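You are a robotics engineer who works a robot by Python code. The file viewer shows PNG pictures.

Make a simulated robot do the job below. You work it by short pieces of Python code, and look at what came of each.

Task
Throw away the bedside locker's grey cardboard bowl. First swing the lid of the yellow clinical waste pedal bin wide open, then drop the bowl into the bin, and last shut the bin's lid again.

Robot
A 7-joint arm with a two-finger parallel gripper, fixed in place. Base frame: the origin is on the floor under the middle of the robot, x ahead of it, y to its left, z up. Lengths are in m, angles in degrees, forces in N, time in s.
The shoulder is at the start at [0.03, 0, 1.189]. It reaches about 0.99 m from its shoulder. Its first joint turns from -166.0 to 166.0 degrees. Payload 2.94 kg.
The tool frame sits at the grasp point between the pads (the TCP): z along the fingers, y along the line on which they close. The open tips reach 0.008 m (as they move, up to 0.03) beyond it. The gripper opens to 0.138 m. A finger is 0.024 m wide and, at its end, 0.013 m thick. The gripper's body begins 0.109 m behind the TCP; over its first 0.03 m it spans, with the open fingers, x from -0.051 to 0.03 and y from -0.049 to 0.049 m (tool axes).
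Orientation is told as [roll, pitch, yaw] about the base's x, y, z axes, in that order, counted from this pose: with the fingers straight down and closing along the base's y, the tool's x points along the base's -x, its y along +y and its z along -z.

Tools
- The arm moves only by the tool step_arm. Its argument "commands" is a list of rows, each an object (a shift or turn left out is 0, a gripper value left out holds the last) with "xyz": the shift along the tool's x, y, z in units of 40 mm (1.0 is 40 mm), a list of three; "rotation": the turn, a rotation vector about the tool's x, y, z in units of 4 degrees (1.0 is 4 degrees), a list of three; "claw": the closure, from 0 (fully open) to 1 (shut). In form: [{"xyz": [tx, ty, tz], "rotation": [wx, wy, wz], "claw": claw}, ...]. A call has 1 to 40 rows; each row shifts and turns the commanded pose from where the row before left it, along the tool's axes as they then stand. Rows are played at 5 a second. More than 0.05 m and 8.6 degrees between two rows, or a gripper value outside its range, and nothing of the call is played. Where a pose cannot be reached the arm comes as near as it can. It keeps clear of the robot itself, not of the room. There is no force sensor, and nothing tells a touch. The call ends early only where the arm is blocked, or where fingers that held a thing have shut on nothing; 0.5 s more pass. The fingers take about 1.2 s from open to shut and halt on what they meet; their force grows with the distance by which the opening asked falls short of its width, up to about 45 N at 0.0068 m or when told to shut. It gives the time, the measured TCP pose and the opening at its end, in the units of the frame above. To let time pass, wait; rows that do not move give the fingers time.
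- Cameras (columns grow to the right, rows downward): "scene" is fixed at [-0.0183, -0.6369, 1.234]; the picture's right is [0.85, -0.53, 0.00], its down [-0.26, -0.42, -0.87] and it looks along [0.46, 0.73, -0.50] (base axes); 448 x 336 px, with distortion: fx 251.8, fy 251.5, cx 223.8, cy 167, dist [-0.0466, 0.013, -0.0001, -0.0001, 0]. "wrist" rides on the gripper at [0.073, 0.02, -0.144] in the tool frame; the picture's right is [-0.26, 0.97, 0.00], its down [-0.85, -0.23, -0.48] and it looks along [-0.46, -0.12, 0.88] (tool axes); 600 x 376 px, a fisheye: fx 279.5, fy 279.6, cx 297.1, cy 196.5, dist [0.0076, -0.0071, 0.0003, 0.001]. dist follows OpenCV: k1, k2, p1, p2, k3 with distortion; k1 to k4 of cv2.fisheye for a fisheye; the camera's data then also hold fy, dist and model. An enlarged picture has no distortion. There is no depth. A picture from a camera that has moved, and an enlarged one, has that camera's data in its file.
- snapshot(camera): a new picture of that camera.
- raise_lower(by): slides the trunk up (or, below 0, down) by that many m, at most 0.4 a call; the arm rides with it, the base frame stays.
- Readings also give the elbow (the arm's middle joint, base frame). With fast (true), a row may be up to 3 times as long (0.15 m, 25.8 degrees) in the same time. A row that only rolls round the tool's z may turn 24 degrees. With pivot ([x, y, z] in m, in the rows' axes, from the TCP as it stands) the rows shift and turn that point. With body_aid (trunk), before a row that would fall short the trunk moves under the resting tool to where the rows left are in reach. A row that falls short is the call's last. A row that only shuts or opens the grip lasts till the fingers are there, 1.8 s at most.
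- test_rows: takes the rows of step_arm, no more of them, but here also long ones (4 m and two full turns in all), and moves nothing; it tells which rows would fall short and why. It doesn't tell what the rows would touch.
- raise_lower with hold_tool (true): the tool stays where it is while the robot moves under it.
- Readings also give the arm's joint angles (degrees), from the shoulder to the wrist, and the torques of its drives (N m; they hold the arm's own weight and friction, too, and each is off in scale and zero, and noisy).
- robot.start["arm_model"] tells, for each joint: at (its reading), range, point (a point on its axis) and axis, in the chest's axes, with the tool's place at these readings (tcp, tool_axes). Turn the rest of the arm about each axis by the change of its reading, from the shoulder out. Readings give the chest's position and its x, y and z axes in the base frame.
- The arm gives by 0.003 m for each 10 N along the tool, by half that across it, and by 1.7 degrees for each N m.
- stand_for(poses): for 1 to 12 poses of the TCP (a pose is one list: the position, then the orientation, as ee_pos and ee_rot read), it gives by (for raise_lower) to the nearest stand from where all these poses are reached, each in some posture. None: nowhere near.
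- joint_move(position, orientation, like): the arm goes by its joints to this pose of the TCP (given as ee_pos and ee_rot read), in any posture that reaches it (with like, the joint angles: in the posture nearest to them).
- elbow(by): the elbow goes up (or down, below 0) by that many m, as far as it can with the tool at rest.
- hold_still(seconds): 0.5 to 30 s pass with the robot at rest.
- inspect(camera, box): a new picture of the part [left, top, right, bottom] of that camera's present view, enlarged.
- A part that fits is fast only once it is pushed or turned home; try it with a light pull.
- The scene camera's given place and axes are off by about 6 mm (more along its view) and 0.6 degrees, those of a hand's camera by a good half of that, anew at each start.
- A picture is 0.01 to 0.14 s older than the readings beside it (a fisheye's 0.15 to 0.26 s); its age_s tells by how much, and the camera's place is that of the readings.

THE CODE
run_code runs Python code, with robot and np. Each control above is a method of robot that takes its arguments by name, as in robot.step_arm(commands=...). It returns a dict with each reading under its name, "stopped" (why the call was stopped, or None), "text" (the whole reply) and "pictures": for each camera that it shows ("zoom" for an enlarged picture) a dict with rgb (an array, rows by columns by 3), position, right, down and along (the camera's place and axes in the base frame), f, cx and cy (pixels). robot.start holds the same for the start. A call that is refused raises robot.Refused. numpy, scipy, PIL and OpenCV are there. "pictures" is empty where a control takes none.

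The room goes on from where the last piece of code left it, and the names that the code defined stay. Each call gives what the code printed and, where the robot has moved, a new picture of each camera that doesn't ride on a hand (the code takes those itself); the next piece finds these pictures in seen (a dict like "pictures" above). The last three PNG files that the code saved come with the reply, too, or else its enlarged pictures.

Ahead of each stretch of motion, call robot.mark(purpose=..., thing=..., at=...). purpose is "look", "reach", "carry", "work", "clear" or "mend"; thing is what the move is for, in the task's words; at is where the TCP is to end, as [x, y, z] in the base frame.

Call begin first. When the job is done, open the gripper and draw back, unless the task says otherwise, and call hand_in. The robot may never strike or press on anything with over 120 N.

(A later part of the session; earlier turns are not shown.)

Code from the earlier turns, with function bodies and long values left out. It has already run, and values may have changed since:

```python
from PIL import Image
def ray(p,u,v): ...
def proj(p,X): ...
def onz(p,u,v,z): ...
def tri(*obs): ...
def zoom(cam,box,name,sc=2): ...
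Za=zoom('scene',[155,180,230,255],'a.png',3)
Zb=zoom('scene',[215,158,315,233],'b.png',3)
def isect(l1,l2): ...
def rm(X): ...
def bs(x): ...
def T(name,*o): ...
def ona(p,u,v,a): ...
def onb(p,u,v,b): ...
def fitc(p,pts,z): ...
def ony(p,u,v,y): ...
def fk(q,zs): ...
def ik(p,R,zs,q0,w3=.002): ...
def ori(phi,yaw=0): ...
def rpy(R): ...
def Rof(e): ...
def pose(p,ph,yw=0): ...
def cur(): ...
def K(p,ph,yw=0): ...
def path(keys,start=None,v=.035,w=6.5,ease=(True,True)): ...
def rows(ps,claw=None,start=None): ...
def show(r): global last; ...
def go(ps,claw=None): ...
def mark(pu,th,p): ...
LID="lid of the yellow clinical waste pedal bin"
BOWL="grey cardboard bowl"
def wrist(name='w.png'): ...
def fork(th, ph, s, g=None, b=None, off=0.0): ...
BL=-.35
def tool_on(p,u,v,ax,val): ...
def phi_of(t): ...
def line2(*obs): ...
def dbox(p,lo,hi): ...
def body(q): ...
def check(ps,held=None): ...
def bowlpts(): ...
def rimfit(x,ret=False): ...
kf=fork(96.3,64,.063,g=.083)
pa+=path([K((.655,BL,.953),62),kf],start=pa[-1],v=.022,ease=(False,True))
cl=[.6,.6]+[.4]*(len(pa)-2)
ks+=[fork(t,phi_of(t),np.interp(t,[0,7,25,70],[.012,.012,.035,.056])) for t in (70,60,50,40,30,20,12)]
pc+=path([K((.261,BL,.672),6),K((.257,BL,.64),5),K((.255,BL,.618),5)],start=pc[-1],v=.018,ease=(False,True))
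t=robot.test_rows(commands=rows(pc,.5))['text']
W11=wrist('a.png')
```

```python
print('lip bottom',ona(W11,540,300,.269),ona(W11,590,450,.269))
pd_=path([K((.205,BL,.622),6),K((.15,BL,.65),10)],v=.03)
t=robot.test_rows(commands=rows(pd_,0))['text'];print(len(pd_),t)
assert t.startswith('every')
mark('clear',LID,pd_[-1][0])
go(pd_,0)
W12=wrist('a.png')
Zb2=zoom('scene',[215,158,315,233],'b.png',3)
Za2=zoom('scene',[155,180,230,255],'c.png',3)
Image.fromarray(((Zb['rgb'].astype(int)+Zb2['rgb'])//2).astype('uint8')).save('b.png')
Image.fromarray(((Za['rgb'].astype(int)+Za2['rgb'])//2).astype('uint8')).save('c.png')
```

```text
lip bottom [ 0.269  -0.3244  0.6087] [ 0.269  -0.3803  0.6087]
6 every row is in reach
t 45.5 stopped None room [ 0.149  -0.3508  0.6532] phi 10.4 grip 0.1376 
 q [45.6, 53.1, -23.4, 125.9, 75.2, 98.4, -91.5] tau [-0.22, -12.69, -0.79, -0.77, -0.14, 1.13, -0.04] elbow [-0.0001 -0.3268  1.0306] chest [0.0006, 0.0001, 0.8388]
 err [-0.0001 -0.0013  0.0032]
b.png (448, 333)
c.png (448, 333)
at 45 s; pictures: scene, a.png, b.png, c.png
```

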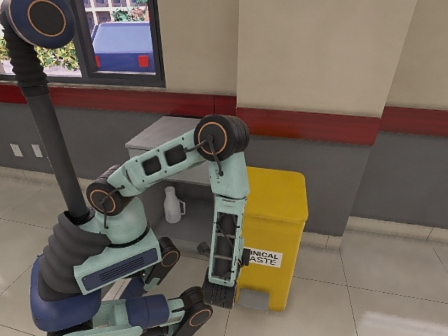

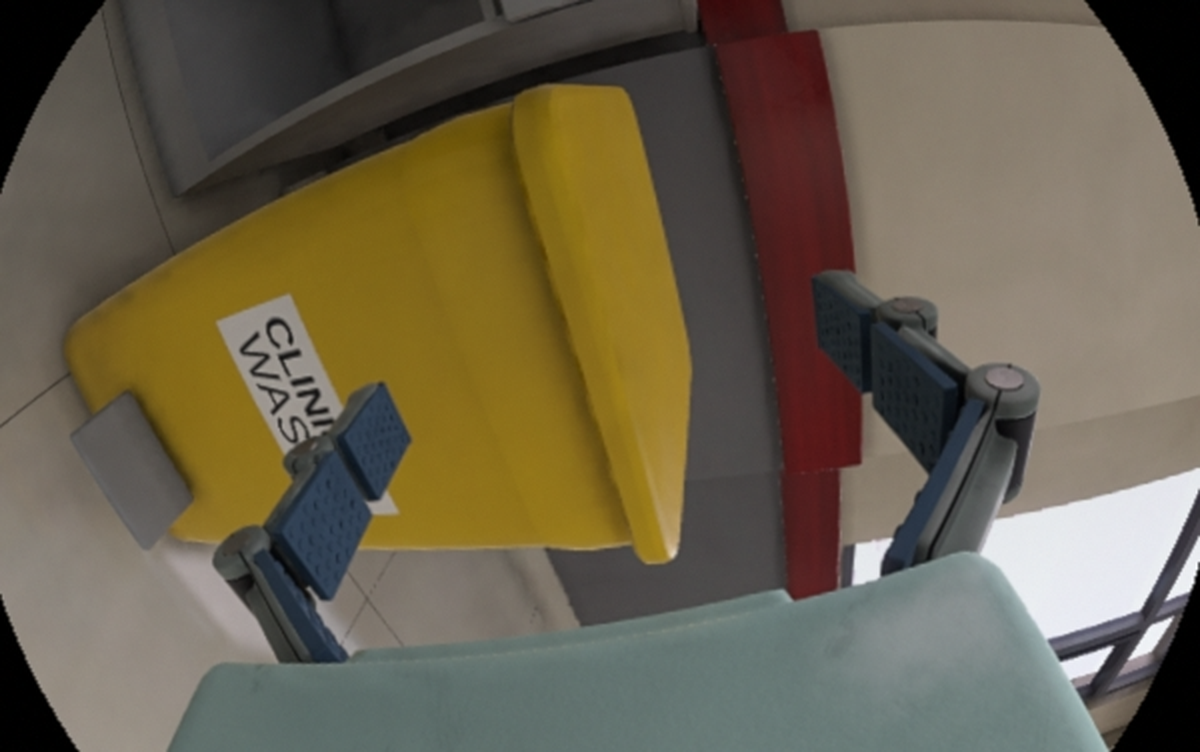

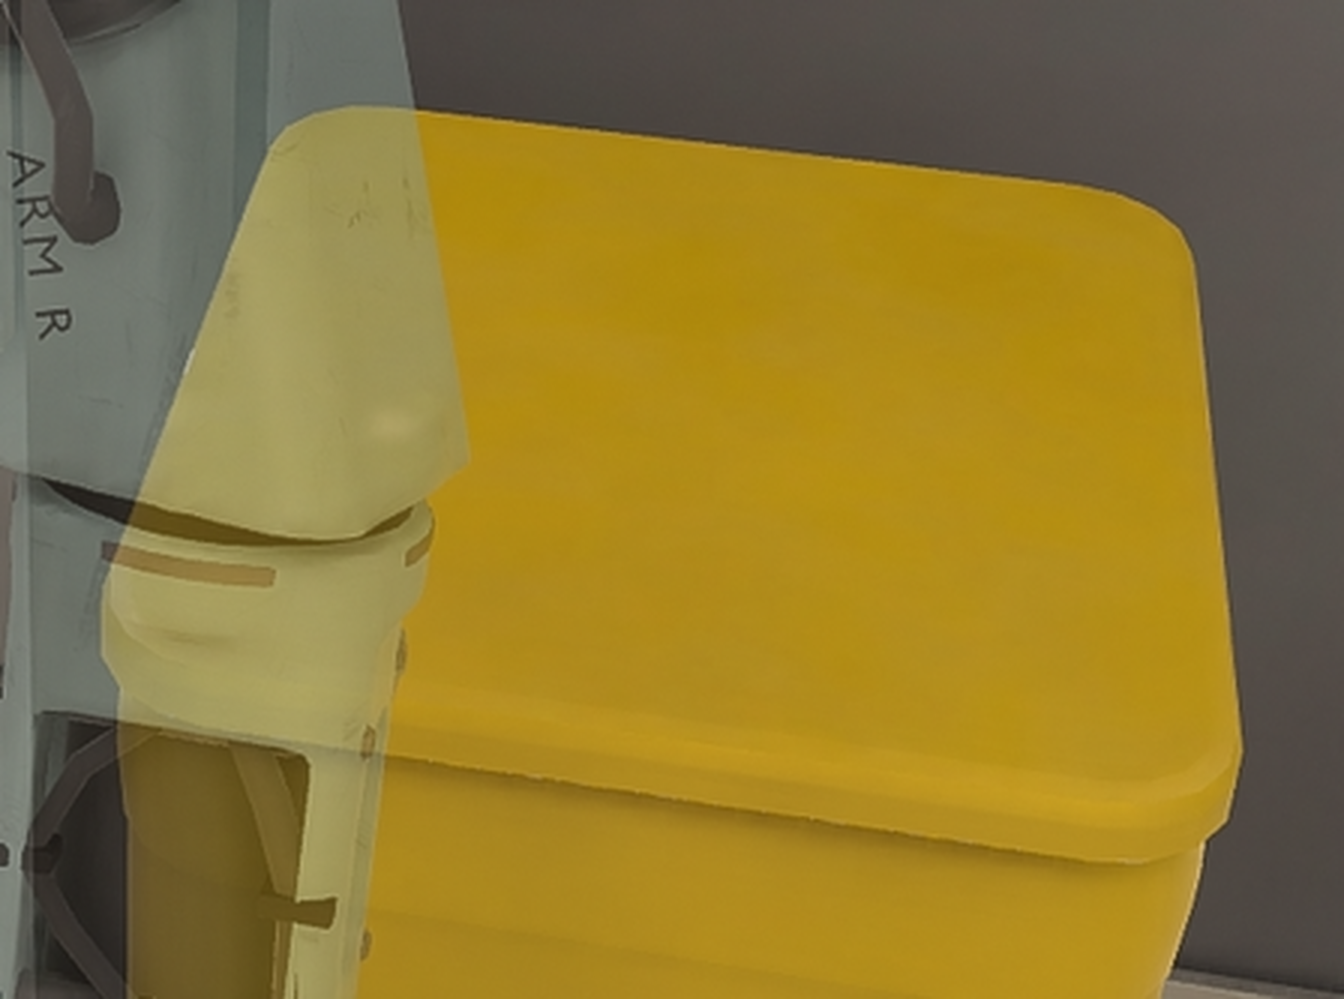

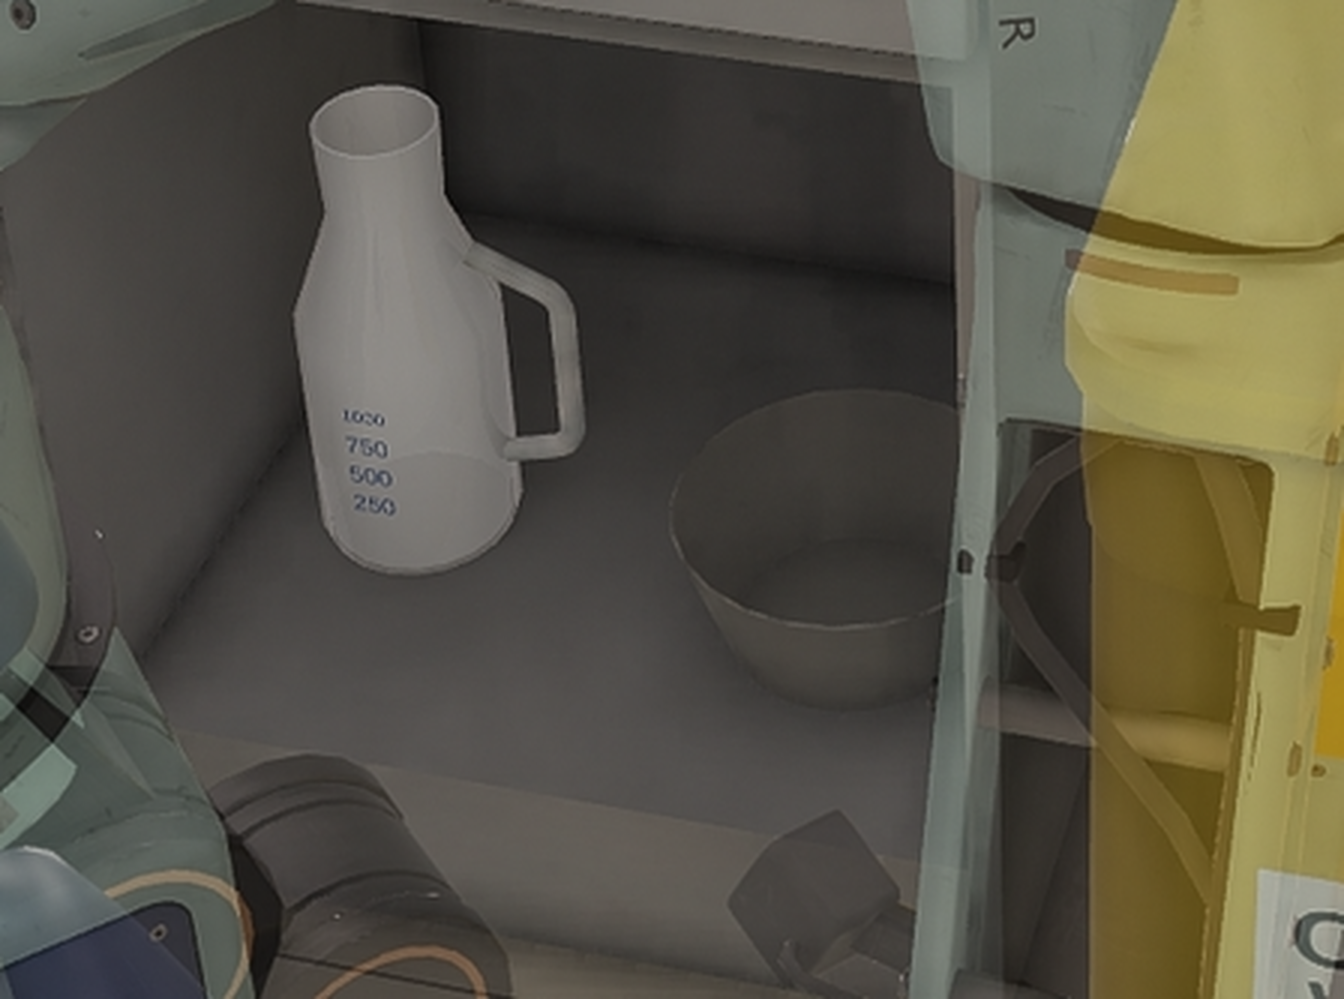

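Request:
hand_in()

```text
Handed in.
```

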